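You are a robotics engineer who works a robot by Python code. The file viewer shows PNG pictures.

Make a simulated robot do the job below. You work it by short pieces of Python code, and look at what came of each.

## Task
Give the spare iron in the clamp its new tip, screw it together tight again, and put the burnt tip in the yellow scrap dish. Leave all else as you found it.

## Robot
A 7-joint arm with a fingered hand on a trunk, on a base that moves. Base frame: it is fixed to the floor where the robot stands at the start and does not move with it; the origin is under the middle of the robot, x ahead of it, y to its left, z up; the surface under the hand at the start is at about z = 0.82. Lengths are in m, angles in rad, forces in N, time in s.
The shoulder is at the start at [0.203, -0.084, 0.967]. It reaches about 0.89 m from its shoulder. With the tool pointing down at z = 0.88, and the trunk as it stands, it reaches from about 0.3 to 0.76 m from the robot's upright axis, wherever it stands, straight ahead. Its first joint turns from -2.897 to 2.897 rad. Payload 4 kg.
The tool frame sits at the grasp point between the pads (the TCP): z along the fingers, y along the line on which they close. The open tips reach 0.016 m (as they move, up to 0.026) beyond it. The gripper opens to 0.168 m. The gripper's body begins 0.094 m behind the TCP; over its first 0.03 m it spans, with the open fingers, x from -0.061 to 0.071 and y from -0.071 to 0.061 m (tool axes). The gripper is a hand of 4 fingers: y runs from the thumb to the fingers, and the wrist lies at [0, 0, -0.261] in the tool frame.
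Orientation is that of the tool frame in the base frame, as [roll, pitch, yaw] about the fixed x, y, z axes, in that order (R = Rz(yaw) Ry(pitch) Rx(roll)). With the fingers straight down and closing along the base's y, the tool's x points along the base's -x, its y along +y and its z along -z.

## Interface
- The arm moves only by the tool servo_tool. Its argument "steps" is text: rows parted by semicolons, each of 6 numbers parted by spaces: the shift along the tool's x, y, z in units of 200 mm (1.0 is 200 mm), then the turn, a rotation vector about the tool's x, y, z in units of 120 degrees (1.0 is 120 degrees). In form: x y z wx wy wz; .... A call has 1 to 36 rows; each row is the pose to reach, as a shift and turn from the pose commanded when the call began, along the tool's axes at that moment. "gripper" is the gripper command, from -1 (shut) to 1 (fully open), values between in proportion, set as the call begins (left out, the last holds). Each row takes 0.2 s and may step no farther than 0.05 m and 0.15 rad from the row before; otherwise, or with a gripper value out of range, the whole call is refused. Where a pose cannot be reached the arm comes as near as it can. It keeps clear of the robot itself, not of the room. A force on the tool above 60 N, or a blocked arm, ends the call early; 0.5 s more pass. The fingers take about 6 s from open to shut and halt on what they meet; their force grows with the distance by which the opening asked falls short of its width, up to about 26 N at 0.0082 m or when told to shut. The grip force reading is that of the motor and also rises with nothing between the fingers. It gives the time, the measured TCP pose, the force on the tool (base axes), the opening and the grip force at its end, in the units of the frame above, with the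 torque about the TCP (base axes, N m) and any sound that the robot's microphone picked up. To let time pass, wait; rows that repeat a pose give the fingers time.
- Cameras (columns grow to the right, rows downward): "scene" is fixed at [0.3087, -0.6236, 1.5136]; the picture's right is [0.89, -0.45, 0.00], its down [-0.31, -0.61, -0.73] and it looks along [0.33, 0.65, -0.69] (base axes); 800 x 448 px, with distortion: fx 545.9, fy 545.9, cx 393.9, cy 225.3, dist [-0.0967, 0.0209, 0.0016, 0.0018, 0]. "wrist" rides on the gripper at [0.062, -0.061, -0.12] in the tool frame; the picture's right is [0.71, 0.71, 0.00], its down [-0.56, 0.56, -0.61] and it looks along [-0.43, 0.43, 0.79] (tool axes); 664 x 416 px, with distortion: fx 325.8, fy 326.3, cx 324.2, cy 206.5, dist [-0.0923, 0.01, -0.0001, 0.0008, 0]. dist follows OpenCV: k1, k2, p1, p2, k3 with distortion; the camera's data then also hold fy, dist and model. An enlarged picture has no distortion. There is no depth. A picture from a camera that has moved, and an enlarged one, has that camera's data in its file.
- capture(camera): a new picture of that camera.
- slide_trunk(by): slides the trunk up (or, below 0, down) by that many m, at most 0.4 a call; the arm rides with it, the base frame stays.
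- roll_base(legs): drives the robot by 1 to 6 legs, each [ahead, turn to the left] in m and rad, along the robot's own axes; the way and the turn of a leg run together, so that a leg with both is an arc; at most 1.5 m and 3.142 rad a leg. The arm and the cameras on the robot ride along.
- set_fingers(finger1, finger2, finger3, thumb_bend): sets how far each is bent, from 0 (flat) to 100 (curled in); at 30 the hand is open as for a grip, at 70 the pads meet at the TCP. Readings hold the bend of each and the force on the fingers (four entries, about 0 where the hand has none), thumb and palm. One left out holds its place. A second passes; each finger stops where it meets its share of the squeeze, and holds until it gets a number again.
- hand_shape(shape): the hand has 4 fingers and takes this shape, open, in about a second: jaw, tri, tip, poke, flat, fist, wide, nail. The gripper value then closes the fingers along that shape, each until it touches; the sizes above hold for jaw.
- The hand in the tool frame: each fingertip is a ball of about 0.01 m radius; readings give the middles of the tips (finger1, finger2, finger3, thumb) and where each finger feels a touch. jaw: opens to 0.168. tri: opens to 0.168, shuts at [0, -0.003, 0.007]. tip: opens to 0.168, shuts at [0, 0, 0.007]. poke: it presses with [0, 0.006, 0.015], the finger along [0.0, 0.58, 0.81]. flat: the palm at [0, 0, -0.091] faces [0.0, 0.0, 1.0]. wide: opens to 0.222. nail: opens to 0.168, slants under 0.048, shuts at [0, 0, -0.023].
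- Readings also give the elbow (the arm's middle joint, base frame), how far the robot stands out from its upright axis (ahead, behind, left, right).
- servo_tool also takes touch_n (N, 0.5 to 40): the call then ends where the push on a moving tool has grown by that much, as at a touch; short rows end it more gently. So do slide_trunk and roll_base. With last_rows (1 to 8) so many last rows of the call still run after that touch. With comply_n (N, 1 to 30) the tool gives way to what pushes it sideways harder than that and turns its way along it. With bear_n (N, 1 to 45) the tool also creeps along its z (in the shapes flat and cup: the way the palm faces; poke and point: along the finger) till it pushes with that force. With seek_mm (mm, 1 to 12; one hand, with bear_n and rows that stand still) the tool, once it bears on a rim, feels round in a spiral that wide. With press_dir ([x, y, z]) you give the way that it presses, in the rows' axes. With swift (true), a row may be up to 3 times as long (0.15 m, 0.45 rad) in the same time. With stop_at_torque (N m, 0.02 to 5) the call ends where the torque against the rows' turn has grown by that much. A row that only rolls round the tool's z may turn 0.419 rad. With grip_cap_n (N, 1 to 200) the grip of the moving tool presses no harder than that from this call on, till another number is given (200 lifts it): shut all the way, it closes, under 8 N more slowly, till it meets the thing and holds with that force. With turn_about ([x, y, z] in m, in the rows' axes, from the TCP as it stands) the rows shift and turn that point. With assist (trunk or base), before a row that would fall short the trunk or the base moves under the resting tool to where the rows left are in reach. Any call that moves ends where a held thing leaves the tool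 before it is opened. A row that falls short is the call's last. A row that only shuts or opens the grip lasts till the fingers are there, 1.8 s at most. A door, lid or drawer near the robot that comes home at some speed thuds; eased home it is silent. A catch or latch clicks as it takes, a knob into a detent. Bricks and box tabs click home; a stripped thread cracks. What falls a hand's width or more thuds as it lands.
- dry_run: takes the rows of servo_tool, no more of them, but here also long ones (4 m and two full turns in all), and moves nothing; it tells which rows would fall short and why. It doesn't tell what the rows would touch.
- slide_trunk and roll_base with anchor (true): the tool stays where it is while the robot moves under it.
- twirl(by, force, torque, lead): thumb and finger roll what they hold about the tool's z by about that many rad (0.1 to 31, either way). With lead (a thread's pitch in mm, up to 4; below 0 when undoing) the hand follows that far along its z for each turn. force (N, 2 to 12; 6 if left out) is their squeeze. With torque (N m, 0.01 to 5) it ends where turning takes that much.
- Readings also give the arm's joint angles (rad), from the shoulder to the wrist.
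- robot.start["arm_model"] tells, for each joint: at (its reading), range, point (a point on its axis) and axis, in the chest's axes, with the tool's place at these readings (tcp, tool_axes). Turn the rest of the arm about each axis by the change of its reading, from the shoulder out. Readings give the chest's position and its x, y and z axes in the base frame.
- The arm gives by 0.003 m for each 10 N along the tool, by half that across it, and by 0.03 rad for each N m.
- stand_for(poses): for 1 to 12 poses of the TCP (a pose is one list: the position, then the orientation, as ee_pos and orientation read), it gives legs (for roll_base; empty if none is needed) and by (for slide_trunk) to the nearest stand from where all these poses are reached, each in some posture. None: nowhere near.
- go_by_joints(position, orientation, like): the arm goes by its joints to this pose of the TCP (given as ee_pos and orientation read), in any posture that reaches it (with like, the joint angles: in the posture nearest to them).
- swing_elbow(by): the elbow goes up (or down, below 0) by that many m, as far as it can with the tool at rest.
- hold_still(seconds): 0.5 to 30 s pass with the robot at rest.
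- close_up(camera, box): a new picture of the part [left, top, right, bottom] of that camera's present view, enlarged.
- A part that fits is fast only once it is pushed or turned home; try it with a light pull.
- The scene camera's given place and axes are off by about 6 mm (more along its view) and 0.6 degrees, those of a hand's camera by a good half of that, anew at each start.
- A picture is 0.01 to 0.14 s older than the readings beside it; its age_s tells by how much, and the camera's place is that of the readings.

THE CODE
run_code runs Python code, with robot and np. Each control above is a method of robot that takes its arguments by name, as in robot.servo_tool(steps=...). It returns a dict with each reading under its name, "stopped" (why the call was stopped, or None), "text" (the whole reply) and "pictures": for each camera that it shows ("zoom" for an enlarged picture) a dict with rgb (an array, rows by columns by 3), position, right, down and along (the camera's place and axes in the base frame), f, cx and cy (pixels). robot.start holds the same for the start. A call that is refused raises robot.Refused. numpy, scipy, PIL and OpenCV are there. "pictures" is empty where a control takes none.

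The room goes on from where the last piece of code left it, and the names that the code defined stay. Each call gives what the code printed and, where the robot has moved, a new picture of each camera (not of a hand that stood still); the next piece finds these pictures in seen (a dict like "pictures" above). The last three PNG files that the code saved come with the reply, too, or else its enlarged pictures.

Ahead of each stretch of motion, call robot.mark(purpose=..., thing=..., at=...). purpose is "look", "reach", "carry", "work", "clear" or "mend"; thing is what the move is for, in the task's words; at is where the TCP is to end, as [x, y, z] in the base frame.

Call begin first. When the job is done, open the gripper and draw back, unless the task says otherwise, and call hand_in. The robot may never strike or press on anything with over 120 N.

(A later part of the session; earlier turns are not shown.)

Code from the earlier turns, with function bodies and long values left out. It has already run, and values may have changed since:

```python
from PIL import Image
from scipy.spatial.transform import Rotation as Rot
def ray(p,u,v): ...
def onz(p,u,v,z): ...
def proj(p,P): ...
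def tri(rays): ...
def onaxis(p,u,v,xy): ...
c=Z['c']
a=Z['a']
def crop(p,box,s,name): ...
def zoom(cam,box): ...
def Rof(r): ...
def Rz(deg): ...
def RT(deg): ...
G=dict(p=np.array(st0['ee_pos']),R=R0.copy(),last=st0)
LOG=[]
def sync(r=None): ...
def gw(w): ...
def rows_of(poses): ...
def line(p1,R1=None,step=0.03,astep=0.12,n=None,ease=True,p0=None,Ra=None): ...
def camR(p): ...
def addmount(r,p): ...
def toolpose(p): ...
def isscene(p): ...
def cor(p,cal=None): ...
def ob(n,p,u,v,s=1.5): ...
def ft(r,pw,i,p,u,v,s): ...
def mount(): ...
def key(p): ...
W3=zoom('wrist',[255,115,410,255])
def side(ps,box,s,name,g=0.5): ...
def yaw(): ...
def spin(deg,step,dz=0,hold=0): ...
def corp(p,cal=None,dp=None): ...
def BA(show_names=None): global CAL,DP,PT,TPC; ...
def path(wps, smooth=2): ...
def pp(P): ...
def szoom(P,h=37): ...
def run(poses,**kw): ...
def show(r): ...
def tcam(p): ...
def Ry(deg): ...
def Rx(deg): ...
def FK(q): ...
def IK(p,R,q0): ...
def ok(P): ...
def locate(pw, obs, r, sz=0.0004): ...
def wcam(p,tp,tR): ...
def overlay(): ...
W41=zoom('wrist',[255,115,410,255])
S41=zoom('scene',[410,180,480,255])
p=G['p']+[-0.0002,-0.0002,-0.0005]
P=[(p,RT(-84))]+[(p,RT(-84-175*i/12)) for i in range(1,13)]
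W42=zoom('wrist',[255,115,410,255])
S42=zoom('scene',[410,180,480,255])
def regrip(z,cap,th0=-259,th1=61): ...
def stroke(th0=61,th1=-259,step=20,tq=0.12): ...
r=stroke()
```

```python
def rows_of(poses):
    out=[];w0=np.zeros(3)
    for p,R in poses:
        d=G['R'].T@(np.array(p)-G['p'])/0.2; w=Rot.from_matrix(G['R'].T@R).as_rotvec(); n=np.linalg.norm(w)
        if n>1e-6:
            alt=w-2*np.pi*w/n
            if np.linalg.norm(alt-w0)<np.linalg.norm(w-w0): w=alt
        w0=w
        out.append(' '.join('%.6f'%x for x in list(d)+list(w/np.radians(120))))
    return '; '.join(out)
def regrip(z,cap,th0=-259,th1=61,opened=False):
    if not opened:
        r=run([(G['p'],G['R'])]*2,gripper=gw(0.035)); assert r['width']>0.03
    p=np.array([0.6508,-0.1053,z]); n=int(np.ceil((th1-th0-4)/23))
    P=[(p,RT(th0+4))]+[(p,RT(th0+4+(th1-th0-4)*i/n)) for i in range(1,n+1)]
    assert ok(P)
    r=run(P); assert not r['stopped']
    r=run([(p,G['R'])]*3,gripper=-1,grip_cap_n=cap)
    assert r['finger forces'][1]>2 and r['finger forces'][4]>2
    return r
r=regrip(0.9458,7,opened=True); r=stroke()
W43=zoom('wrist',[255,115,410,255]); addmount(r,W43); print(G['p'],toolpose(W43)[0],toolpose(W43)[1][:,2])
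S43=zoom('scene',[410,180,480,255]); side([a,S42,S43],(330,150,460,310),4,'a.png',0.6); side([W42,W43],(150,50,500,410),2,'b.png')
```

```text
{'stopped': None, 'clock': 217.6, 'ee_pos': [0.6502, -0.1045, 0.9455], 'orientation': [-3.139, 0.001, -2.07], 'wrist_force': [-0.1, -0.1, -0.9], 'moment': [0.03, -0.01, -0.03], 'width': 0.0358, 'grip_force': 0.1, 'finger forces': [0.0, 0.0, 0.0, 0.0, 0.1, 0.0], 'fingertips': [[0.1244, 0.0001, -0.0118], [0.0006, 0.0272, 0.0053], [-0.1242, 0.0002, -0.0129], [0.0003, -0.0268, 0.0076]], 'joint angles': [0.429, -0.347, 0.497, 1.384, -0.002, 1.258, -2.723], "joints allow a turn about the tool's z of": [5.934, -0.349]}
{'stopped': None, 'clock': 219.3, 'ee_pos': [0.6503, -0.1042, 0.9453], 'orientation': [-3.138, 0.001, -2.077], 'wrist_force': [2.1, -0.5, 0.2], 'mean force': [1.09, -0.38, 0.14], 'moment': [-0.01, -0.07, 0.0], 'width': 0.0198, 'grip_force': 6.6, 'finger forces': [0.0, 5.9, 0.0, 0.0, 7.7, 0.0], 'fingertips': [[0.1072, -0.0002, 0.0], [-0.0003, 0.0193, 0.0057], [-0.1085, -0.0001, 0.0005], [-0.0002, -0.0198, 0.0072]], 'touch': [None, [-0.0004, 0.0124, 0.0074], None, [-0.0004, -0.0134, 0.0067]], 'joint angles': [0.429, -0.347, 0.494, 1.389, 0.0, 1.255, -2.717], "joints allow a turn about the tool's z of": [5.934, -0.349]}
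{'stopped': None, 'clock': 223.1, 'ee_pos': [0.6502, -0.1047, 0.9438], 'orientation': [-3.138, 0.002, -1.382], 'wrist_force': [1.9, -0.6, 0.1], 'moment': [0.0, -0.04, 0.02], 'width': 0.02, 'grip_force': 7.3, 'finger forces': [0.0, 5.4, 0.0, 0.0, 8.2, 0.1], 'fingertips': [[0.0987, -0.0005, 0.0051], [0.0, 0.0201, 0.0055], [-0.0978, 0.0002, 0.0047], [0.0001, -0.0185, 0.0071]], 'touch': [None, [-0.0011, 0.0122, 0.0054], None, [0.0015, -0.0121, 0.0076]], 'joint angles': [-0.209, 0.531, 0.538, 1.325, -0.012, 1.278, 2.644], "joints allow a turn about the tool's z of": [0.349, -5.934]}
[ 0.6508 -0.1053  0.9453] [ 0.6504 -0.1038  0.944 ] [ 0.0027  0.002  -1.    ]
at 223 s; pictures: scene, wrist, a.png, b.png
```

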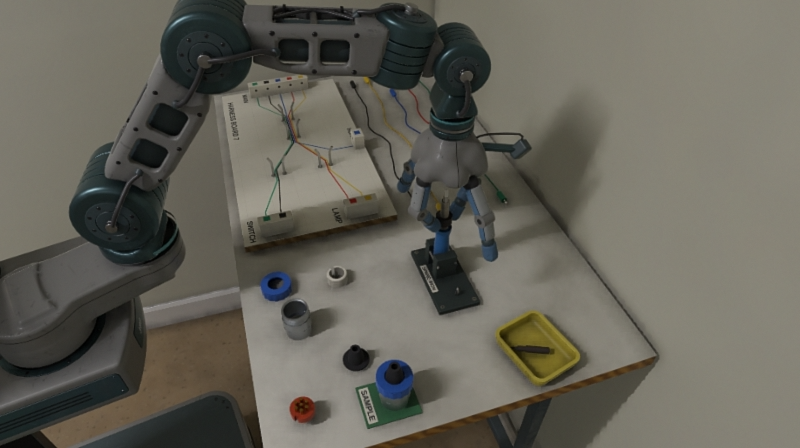

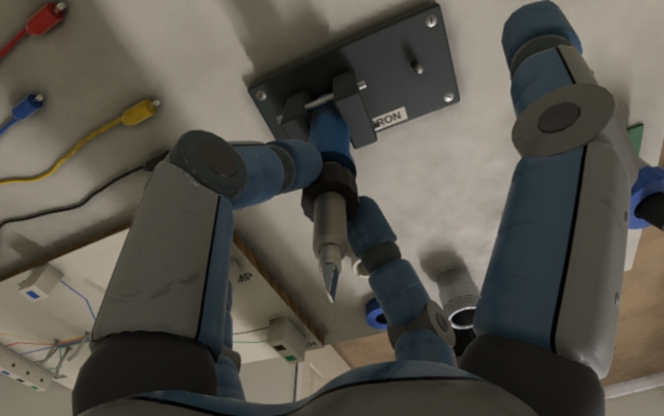

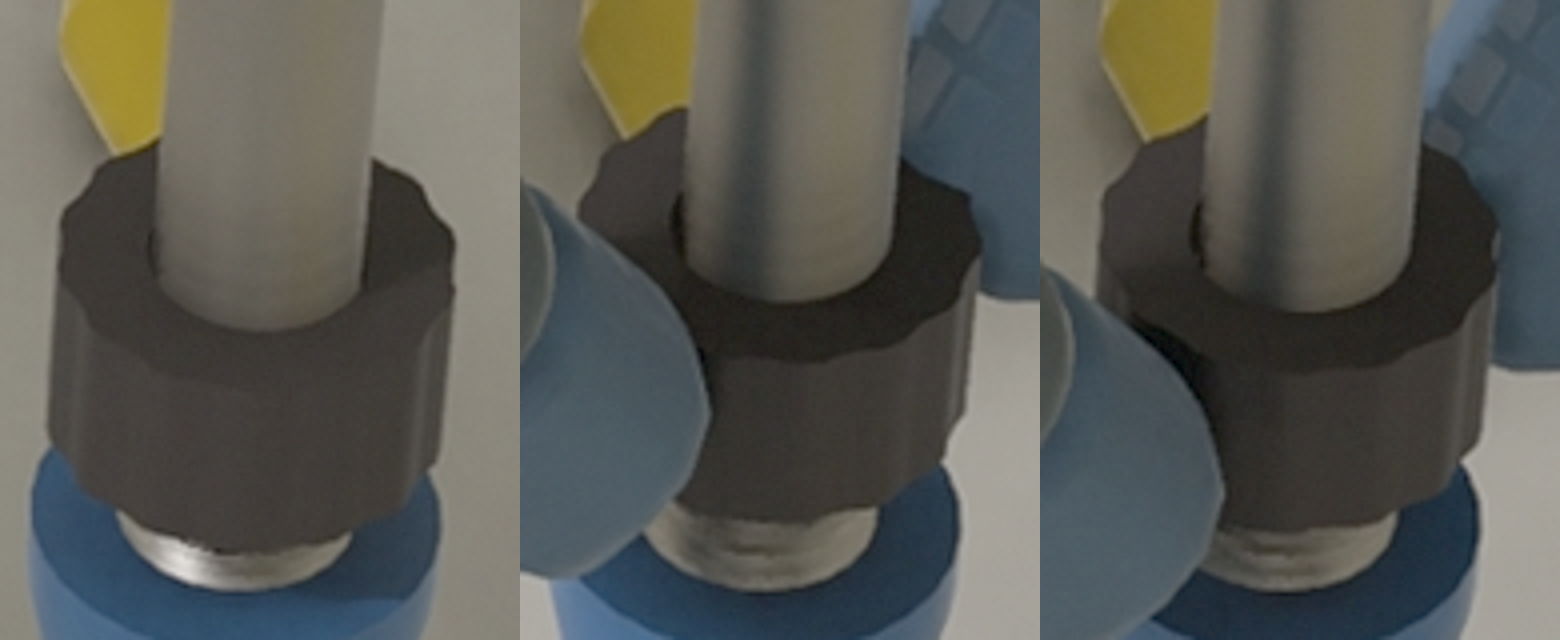

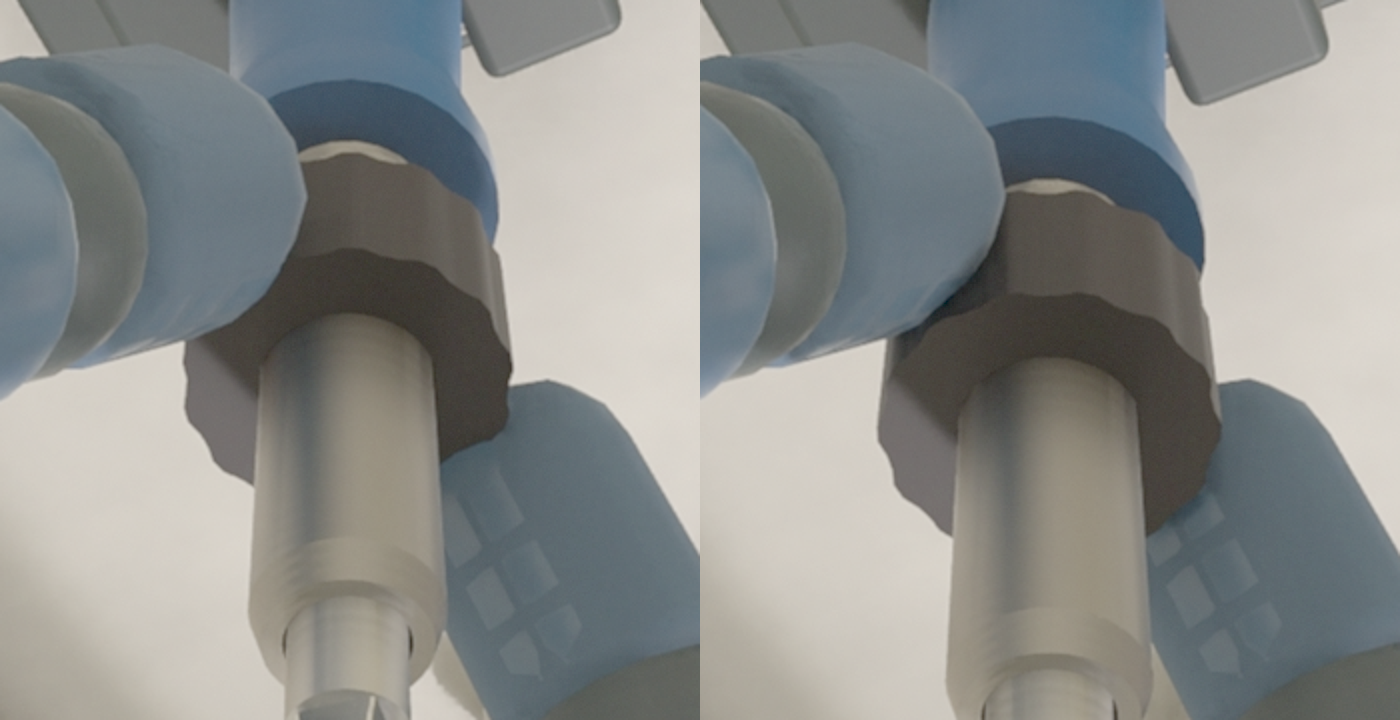

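```python
r=regrip(0.9452,7); r=stroke()
W44=zoom('wrist',[255,115,410,255]); addmount(r,W44); print(G['p'],toolpose(W44)[0],toolpose(W44)[1][:,2])
S44=zoom('scene',[410,180,480,255]); side([a,S43,S44],(330,150,460,310),4,'a.png',0.6); side([W43,W44],(150,50,500,410),2,'b.png')
```

```text
{'stopped': None, 'clock': 224.6, 'ee_pos': [0.6509, -0.104, 0.9446], 'orientation': [-3.138, 0.004, -1.378], 'wrist_force': [0.3, 0.7, 0.0], 'mean force': [0.78, 0.21, -0.2], 'moment': [-0.02, 0.0, -0.03], 'width': 0.036, 'grip_force': 0.1, 'finger forces': [0.0, 0.0, 0.0, 0.1, 0.0, 0.0], 'fingertips': [[0.1224, -0.001, -0.0116], [-0.0002, 0.0251, 0.0072], [-0.1238, 0.0004, -0.0117], [0.0002, -0.0263, 0.0063]], 'joint angles': [-0.209, 0.527, 0.536, 1.326, -0.009, 1.278, 2.637], "joints allow a turn about the tool's z of": [0.349, -5.934]}
{'stopped': None, 'clock': 228.0, 'ee_pos': [0.6504, -0.1044, 0.9449], 'orientation': [-3.14, 0.001, -2.072], 'wrist_force': [0.2, -0.6, -0.3], 'moment': [-0.03, 0.0, 0.0], 'width': 0.036, 'grip_force': 0.1, 'finger forces': [0.0, 0.0, 0.0, 0.0, 0.0, 0.0], 'fingertips': [[0.1235, 0.0001, -0.0125], [-0.0002, 0.0251, 0.0072], [-0.1238, 0.0004, -0.0117], [0.0002, -0.0263, 0.0063]], 'joint angles': [0.41, -0.319, 0.492, 1.395, 0.0, 1.255, -2.731], "joints allow a turn about the tool's z of": [5.934, -0.349]}
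{'stopped': None, 'clock': 229.9, 'ee_pos': [0.6495, -0.1042, 0.9443], 'orientation': [3.142, 0.0, -2.079], 'wrist_force': [-0.7, -0.4, 0.3], 'mean force': [-0.45, 0.14, 0.23], 'moment': [-0.02, 0.0, 0.01], 'width': 0.023, 'grip_force': 7.2, 'finger forces': [0.0, 6.3, 0.1, 0.0, 5.7, 0.0], 'fingertips': [[0.1063, 0.0006, 0.001], [-0.0001, 0.0189, 0.0057], [-0.1066, -0.0001, 0.0003], [0.0005, -0.0208, 0.0056]], 'touch': [None, [-0.001, 0.0115, 0.0059], None, [0.0006, -0.0131, 0.0059]], 'joint angles': [0.408, -0.318, 0.492, 1.396, -0.002, 1.253, -2.723], "joints allow a turn about the tool's z of": [5.934, -0.349]}
{'stopped': None, 'clock': 233.8, 'ee_pos': [0.6503, -0.1053, 0.9438], 'orientation': [-3.14, 0.0, -1.383], 'wrist_force': [-0.4, -0.1, 0.2], 'moment': [0.02, 0.0, 0.0], 'width': 0.023, 'grip_force': 7.4, 'finger forces': [0.0, 6.3, 0.0, 0.1, 5.9, 0.0], 'fingertips': [[0.0984, -0.0002, 0.0052], [-0.0001, 0.0189, 0.0057], [-0.101, 0.0002, 0.0041], [0.0005, -0.0208, 0.0056]], 'touch': [None, [-0.001, 0.0119, 0.0058], None, [0.0012, -0.014, 0.0062]], 'joint angles': [-0.223, 0.545, 0.541, 1.323, -0.002, 1.276, 2.632], "joints allow a turn about the tool's z of": [0.349, -5.934]}
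[ 0.6508 -0.1053  0.9447] [ 0.65   -0.1045  0.9437] [ 0.0008 -0.0003 -1.    ]
at 234 s; pictures: scene, wrist, a.png, b.png
```

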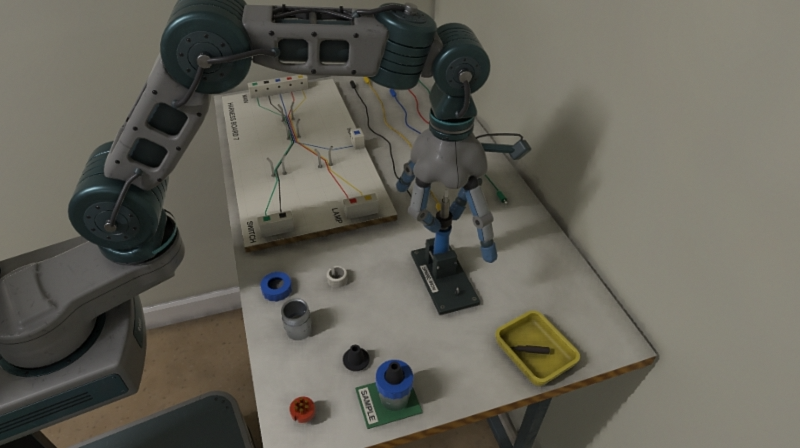

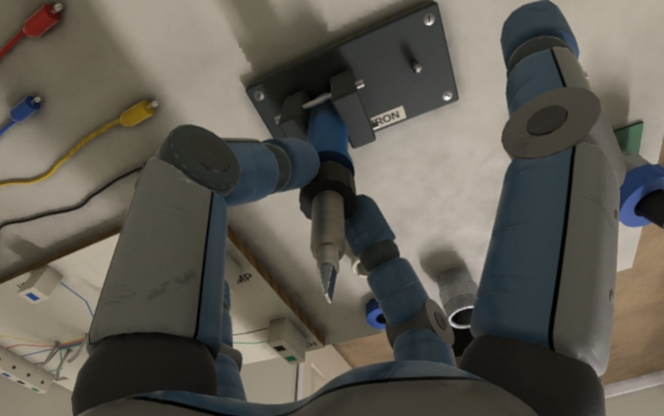

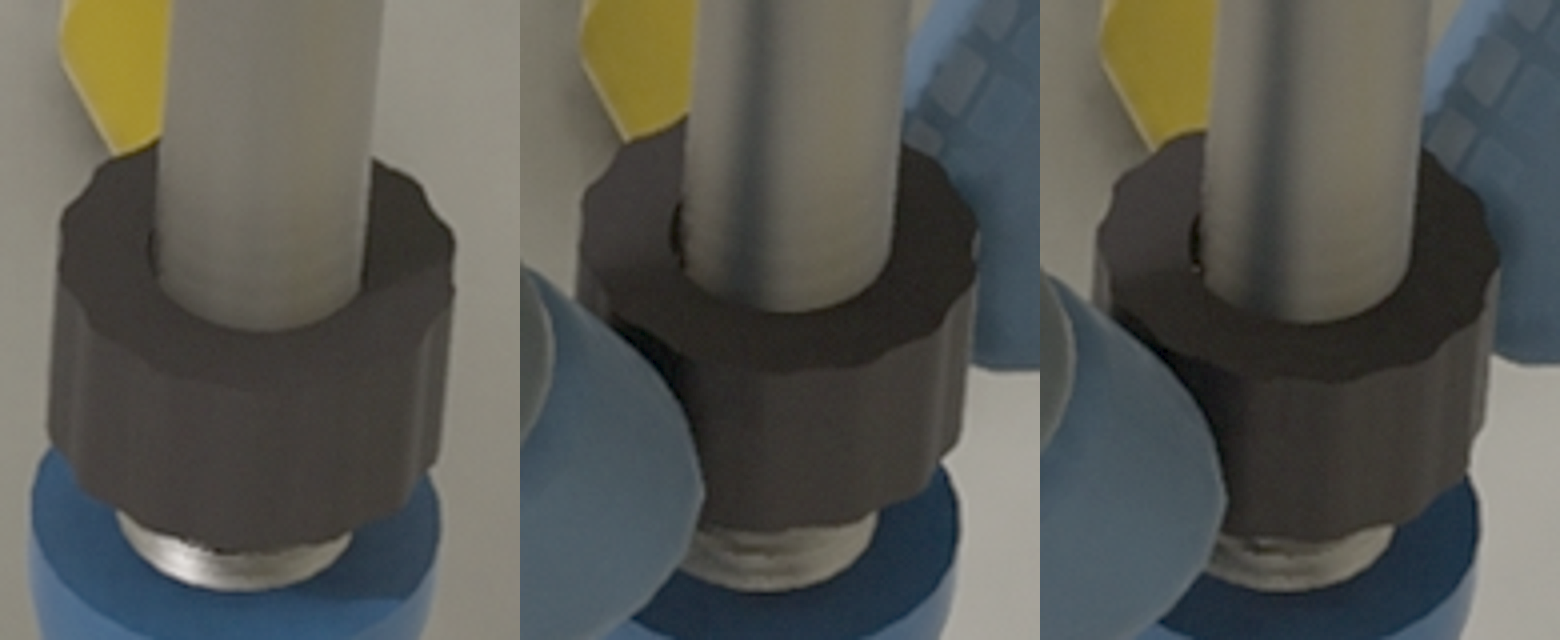

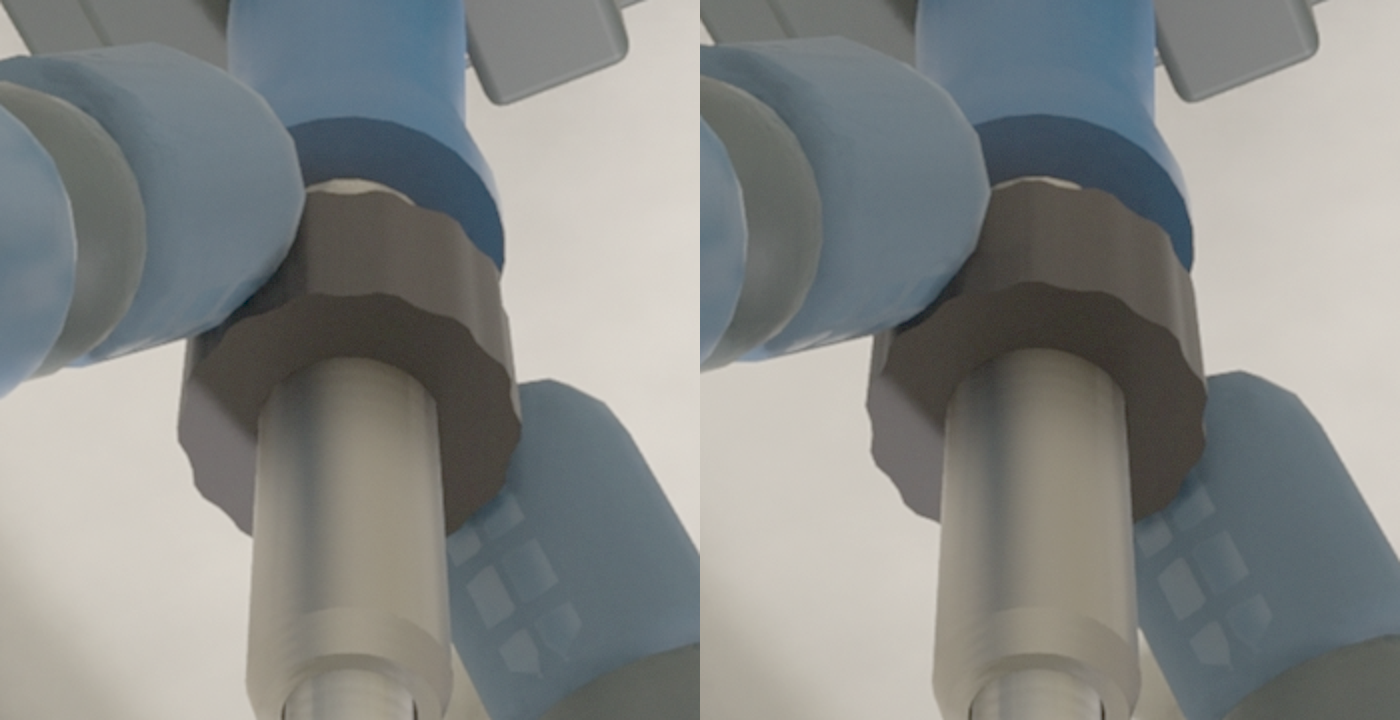

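```python
r=regrip(0.9443,22)
p=G['p']+[0,0,-0.0005]
ths=[56]+list(np.linspace(56,-134,11)[1:])+list(np.arange(-139,-260,-5))
P=[(p,RT(t)) for t in ths]; print(len(P))
if ok(P): r=run(P,stop_at_torque=0.13)
print(yaw())
W45=zoom('wrist',[255,115,410,255]); addmount(r,W45)
S45=zoom('scene',[410,180,480,255]); side([a,S44,S45],(330,150,460,310),4,'a.png',0.6); side([W44,W45],(150,50,500,410),2,'b.png')
```

```text
{'stopped': None, 'clock': 235.2, 'ee_pos': [0.6505, -0.105, 0.944], 'orientation': [-3.14, -0.001, -1.378], 'wrist_force': [-0.4, 1.0, -0.2], 'mean force': [0.15, -0.23, -0.21], 'moment': [0.0, -0.03, 0.01], 'width': 0.0355, 'grip_force': 0.0, 'finger forces': [0.0, 0.0, 0.0, 0.0, 0.1, 0.0], 'fingertips': [[0.1223, -0.0001, -0.0114], [-0.0001, 0.0268, 0.0071], [-0.1222, 0.0002, -0.0112], [0.0, -0.0268, 0.0062]], 'joint angles': [-0.223, 0.545, 0.541, 1.323, 0.0, 1.276, 2.627], "joints allow a turn about the tool's z of": [0.349, -5.934]}
{'stopped': None, 'clock': 238.7, 'ee_pos': [0.6495, -0.1044, 0.9439], 'orientation': [3.141, 0.003, -2.071], 'wrist_force': [-0.5, 0.8, -0.8], 'moment': [-0.01, 0.01, -0.02], 'width': 0.0355, 'grip_force': 0.0, 'finger forces': [0.1, 0.0, 0.0, 0.0, 0.0, 0.1], 'fingertips': [[0.124, -0.0004, -0.0133], [-0.0001, 0.0268, 0.0071], [-0.125, 0.0007, -0.0118], [0.0, -0.0268, 0.0062]], 'joint angles': [0.433, -0.349, 0.499, 1.388, -0.012, 1.253, -2.714], "joints allow a turn about the tool's z of": [5.934, -0.349]}
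{'stopped': None, 'clock': 241.1, 'ee_pos': [0.6496, -0.1045, 0.9436], 'orientation': [3.14, 0.005, -2.077], 'wrist_force': [2.2, -1.1, -0.3], 'mean force': [0.66, -0.34, 0.02], 'moment': [0.0, 0.01, 0.04], 'width': 0.0205, 'grip_force': 22.0, 'finger forces': [0.0, 19.7, 0.0, 0.0, 22.1, 0.0], 'fingertips': [[0.0965, 0.0003, 0.0049], [-0.0003, 0.0187, 0.0065], [-0.1066, -0.0002, 0.0008], [-0.0003, -0.0199, 0.0059]], 'touch': [None, [-0.0007, 0.0113, 0.0067], None, [0.0007, -0.0131, 0.0061]], 'joint angles': [0.431, -0.347, 0.497, 1.389, -0.014, 1.253, -2.707], "joints allow a turn about the tool's z of": [5.934, -0.349]}
36
{'stopped': 'stopped in row 36: the torque grew by the amount asked; the commanded pose is now the measured one', 'clock': 249.9, 'ee_pos': [0.6503, -0.1055, 0.9422], 'orientation': [-3.141, 0.001, -1.364], 'wrist_force': [-0.7, 0.4, 0.7], 'moment': [0.01, 0.0, 0.12], 'width': 0.019, 'grip_force': 21.9, 'finger forces': [0.1, 21.1, 0.1, 0.0, 20.1, 0.0], 'fingertips': [[0.0965, 0.0003, 0.0049], [-0.0003, 0.0187, 0.0065], [-0.109, 0.0008, -0.0018], [-0.0003, -0.0199, 0.0059]], 'touch': [None, [-0.0009, 0.0124, 0.0073], None, [0.0003, -0.0129, 0.0062]], 'joint angles': [-0.202, 0.517, 0.538, 1.33, -0.005, 1.274, 2.623], "joints allow a turn about the tool's z of": [0.349, -5.934], 'stopped in row 36': 'the torque grew by the amount asked; the commanded pose is now the measured one'}
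101.84852693720026
at 250 s; pictures: scene, wrist, a.png, b.png
```

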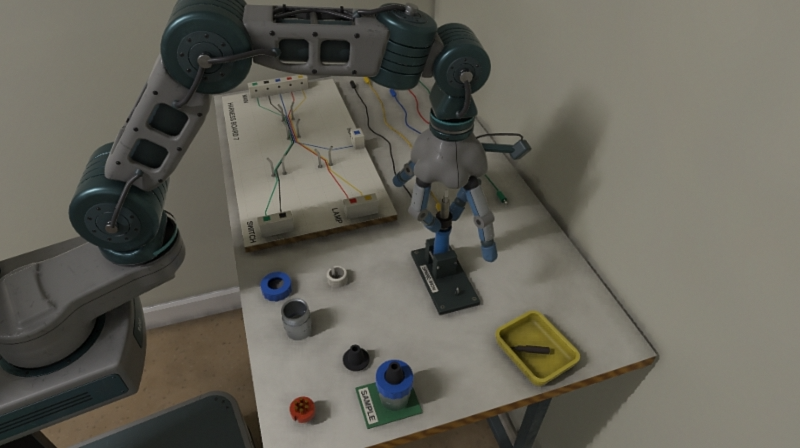

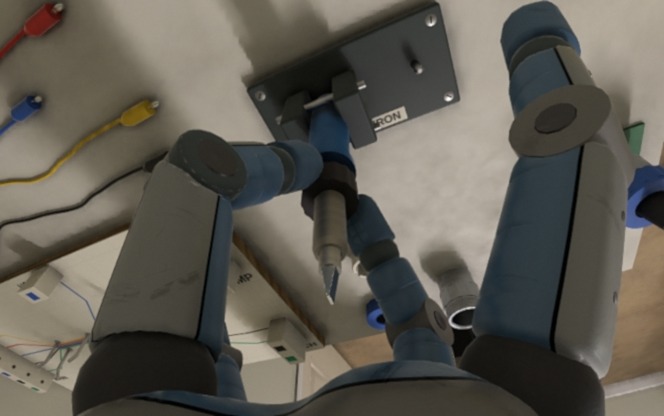

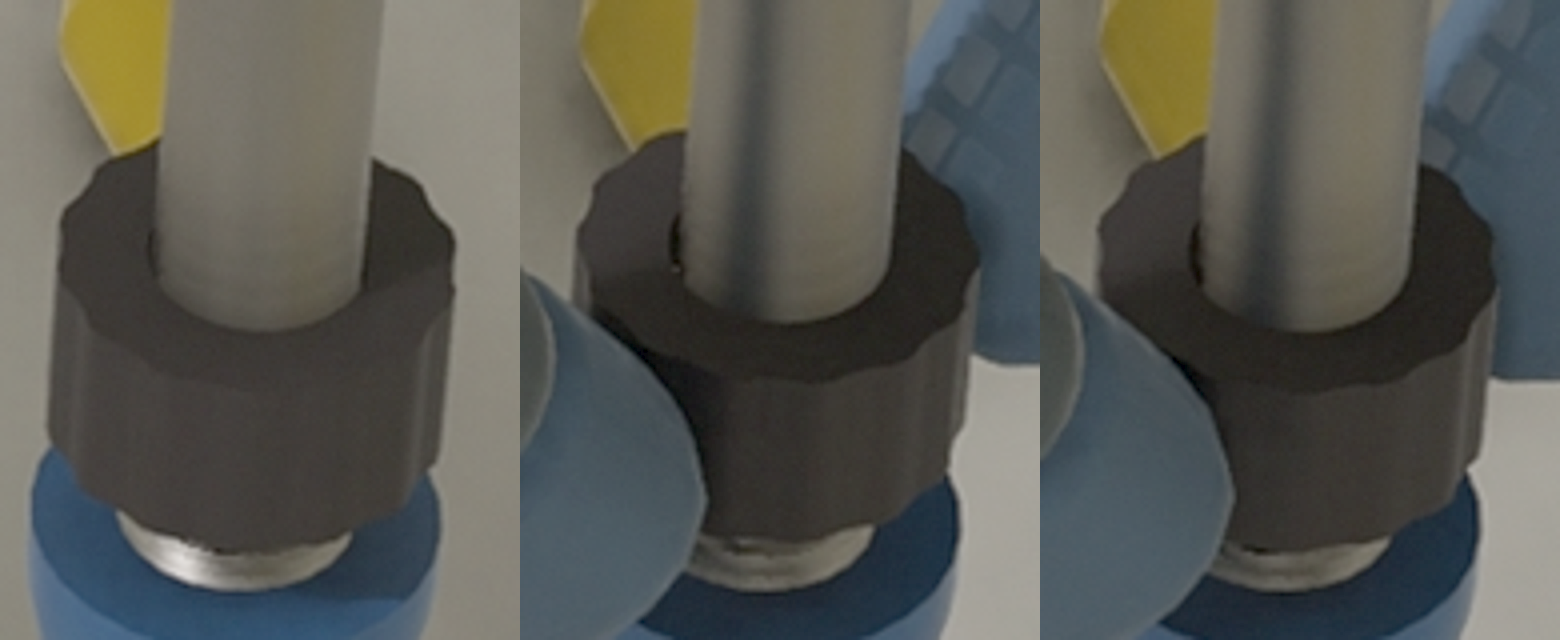

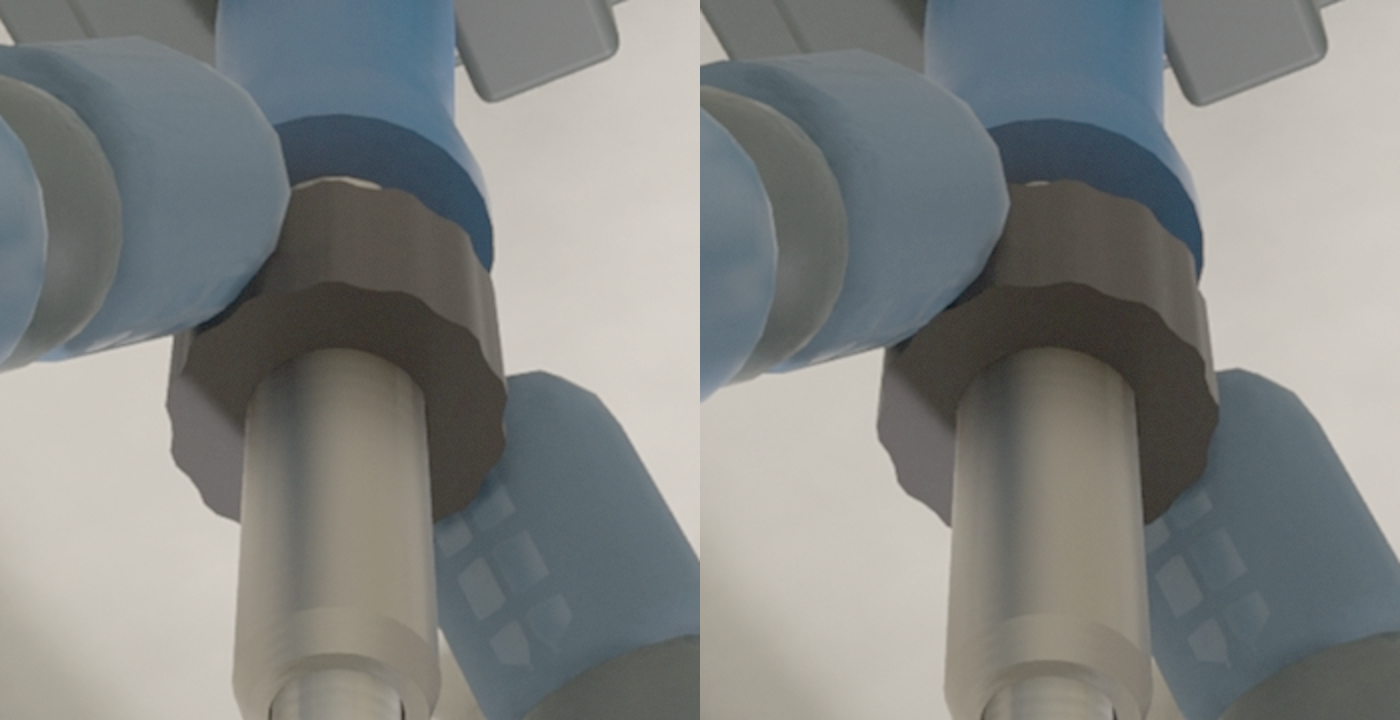

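```python
P=spin(-18,2.0)
if ok(P): r=run(P,stop_at_torque=0.11)
print(yaw())
W46=zoom('wrist',[255,115,410,255]); addmount(r,W46)
S46=zoom('scene',[410,180,480,255]); side([a,S45,S46],(330,150,460,310),4,'a.png',0.6); side([W45,W46],(150,50,500,410),2,'b.png')
```

```text
{'stopped': 'stopped in row 4: the torque grew by the amount asked; the commanded pose is now the measured one', 'clock': 251.3, 'ee_pos': [0.6504, -0.1057, 0.9424], 'orientation': [-3.141, 0.002, -1.46], 'wrist_force': [-0.6, -0.8, -1.1], 'moment': [0.0, 0.02, 0.26], 'width': 0.0189, 'grip_force': 22.1, 'finger forces': [0.0, 22.7, 0.0, 0.1, 22.0, 0.0], 'fingertips': [[0.0965, 0.0003, 0.0049], [-0.0003, 0.0187, 0.0065], [-0.109, 0.0008, -0.0018], [0.0003, -0.0187, 0.0068]], 'touch': [None, [0.0, 0.0119, 0.0076], None, [0.0015, -0.0129, 0.0071]], 'joint angles': [-0.209, 0.529, 0.539, 1.325, -0.007, 1.276, 2.717], "joints allow a turn about the tool's z of": [0.349, -5.934], 'stopped in row 4': 'the torque grew by the amount asked; the commanded pose is now the measured one'}
96.34808935820408
at 251 s; pictures: scene, wrist, a.png, b.png
```

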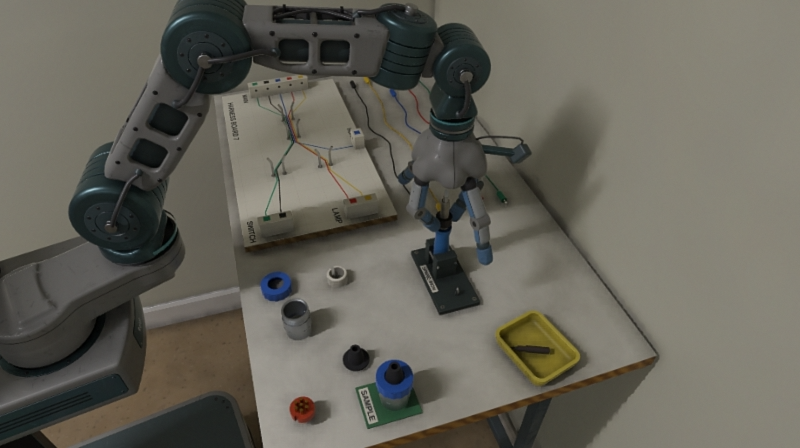

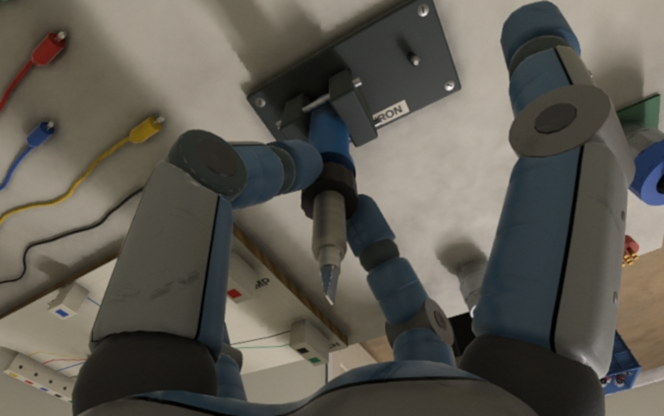

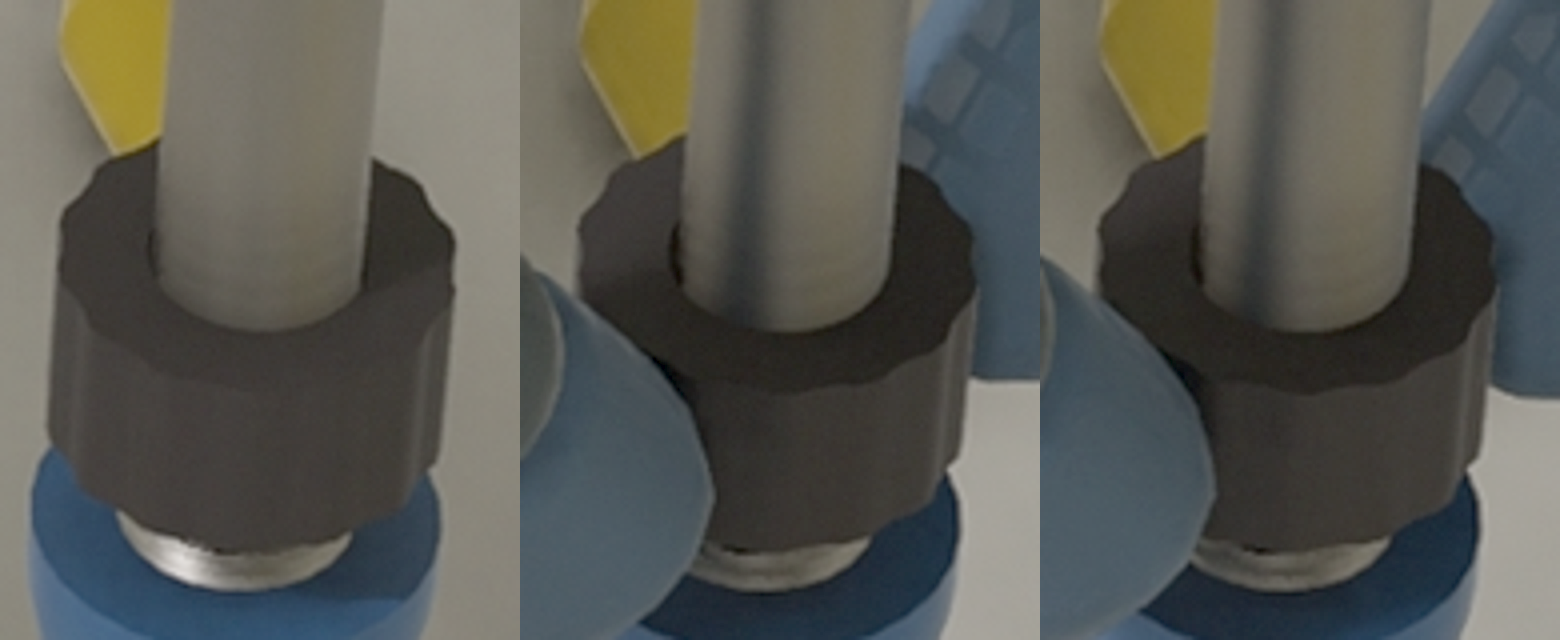

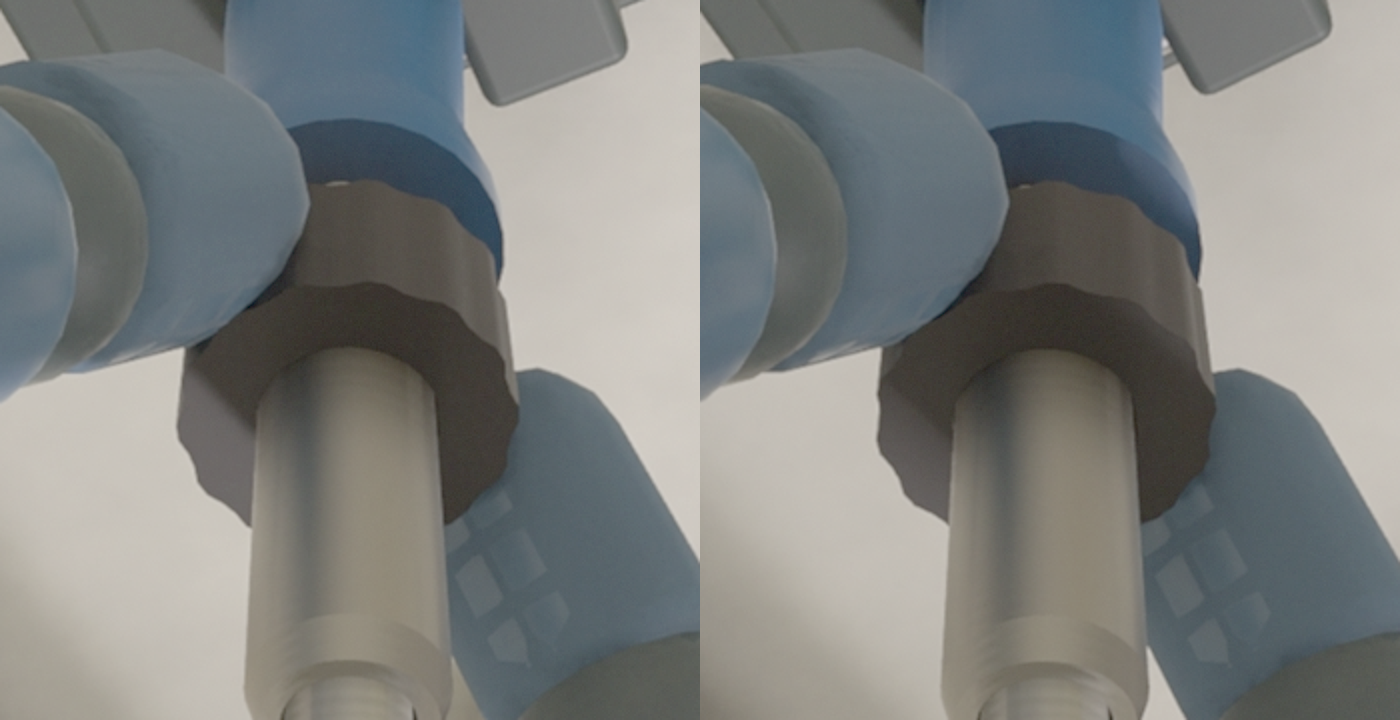

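```python
robot.mark(purpose="clear",thing="spare iron",at=[0.57,-0.06,1.11])
r=run([(G['p'],G['R'])]*2,gripper=gw(0.04))
P=path([([*G['p'][:2],1.05],G['R'],6),([0.57,-0.06,1.11],RT(-235),7)])
if r['width']>0.032 and ok(P): r=run(P,gripper=1)
Sf=zoom('scene',[410,180,480,255]); Sg=zoom('scene',[240,240,600,448])
side([a,Sf],(330,40,460,310),3,'a.png',0.6); Image.fromarray(np.vstack([np.asarray(c['rgb']),np.asarray(Sg['rgb'])]).astype(np.uint8)).save('b.png')
print([ (l['clock'],[k for k in l if 'sound' in k or 'heard' in k]) for l in LOG if any('sound' in k or 'heard' in k for k in l)])
print(sorted({k for l in LOG for k in l}))
```

```text
{'stopped': None, 'clock': 253.2, 'ee_pos': [0.649, -0.1056, 0.9421], 'orientation': [-3.14, 0.001, -1.464], 'wrist_force': [0.5, 0.9, 0.1], 'mean force': [-0.12, -0.08, -0.01], 'moment': [0.0, 0.01, -0.01], 'width': 0.0406, 'grip_force': 0.0, 'finger forces': [0.0, 0.0, 0.0, 0.1, 0.0, 0.0], 'fingertips': [[0.1239, 0.0002, -0.0127], [0.0003, 0.03, 0.0066], [-0.1244, 0.0, -0.011], [0.0003, -0.0289, 0.0071]], 'joint angles': [-0.211, 0.529, 0.541, 1.326, -0.005, 1.274, 2.721], "joints allow a turn about the tool's z of": [0.349, -5.934]}
{'stopped': None, 'clock': 256.7, 'ee_pos': [0.5687, -0.0606, 1.1101], 'orientation': [-3.142, -0.002, -0.962], 'wrist_force': [1.1, 1.0, -0.8], 'moment': [0.01, 0.02, -0.03], 'width': 0.1673, 'grip_force': 0.1, 'finger forces': [0.0, 0.1, 0.0, 0.0, 0.1, 0.0], 'fingertips': [[0.1239, 0.0002, -0.0127], [0.0004, 0.0941, 0.0071], [-0.1243, -0.0003, -0.0137], [-0.0002, -0.0945, 0.0068]], 'joint angles': [-0.251, 0.536, 0.185, 1.255, -0.014, 1.698, 2.262], "joints allow a turn about the tool's z of": [0.873, -5.585]}
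[]
['bend', 'chest axes', 'chest position', 'clock', 'ee_pos', 'elbow', 'finger forces', 'fingers rolled', 'fingertips', 'grip_force', 'joint angles', "joints allow a turn about the tool's z of", 'mean force', 'moment', 'orientation', 'out of reach, approached as far as the arm can', 'robot x, y, heading', 'shape', 'stands out', 'stopped', 'stopped in row 10', 'stopped in row 14', 'stopped in row 21', 'stopped in row 25', 'stopped in row 36', 'stopped in row 4', 'stopped in row 5', 'strokes', 'text', 'touch', 'trunk travel left (down, up)', 'width', 'wrist_force']
at 257 s; pictures: scene, wrist, a.png, b.png
```

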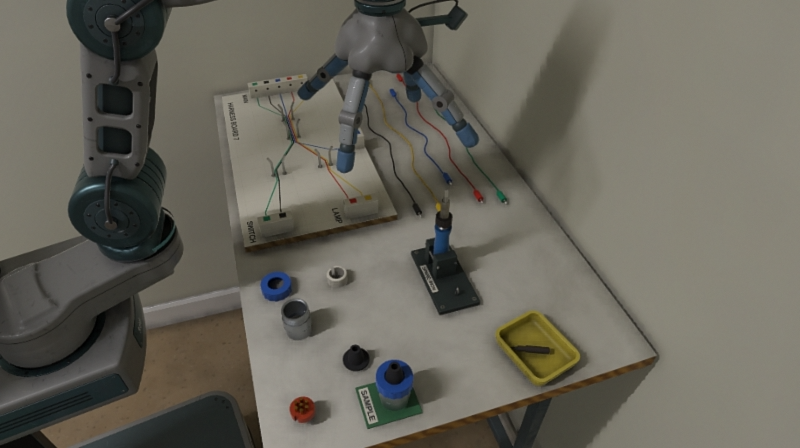

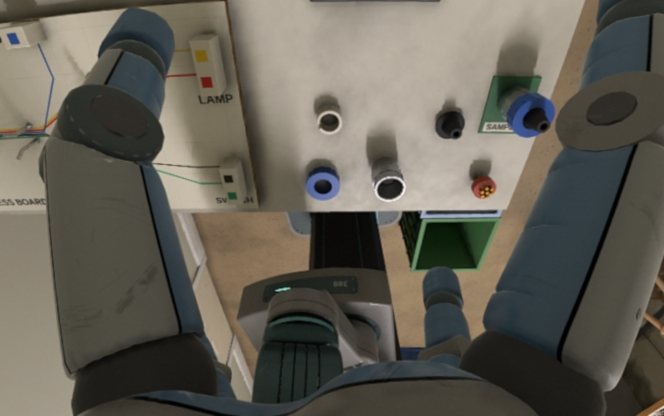

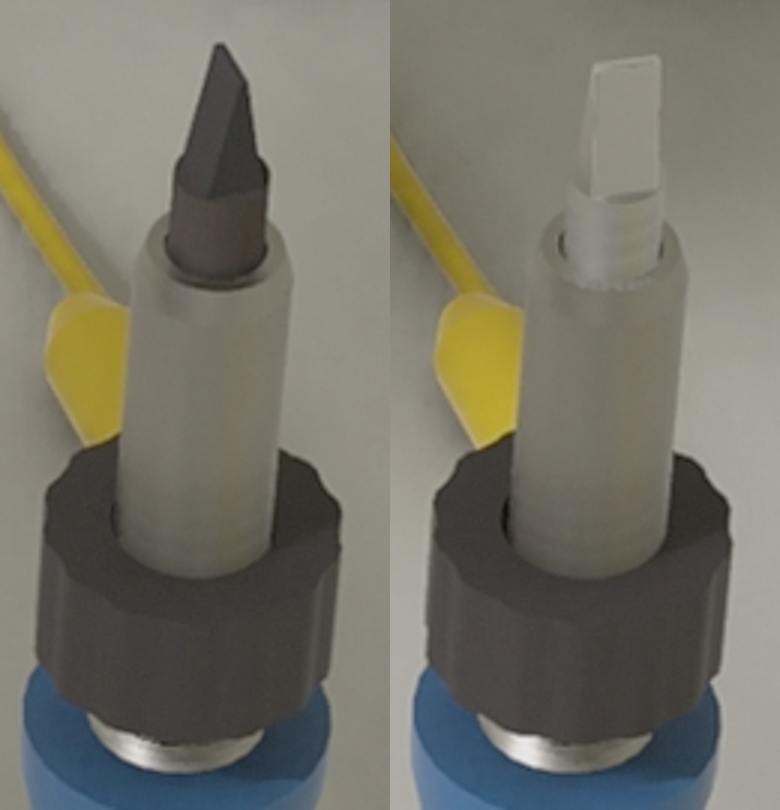

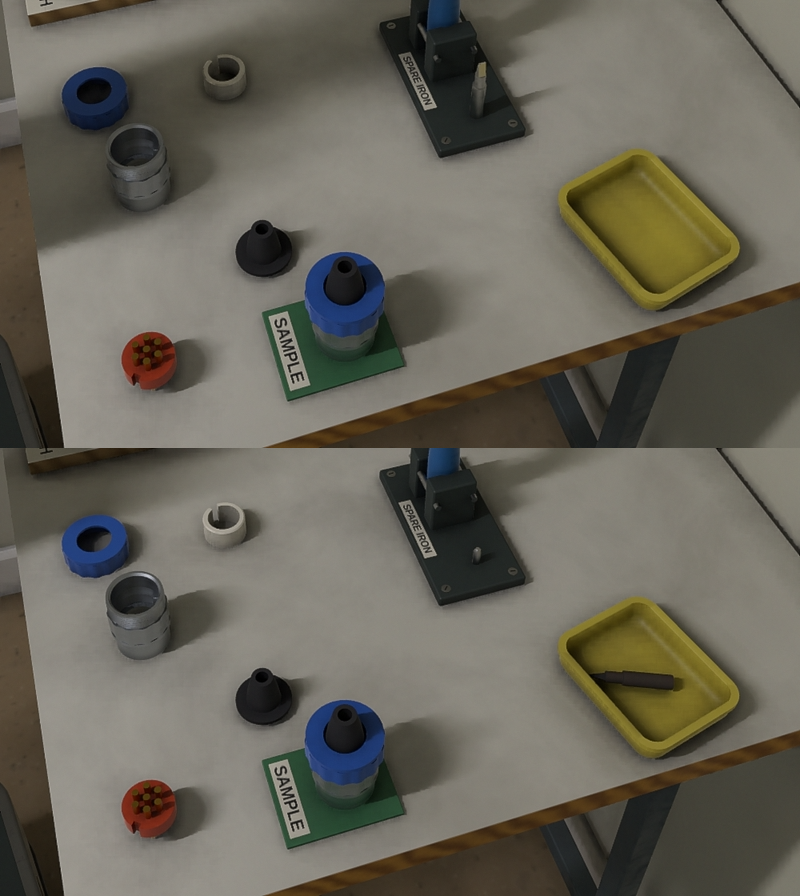

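Request:
hand_in()

```text
Handed in.
```

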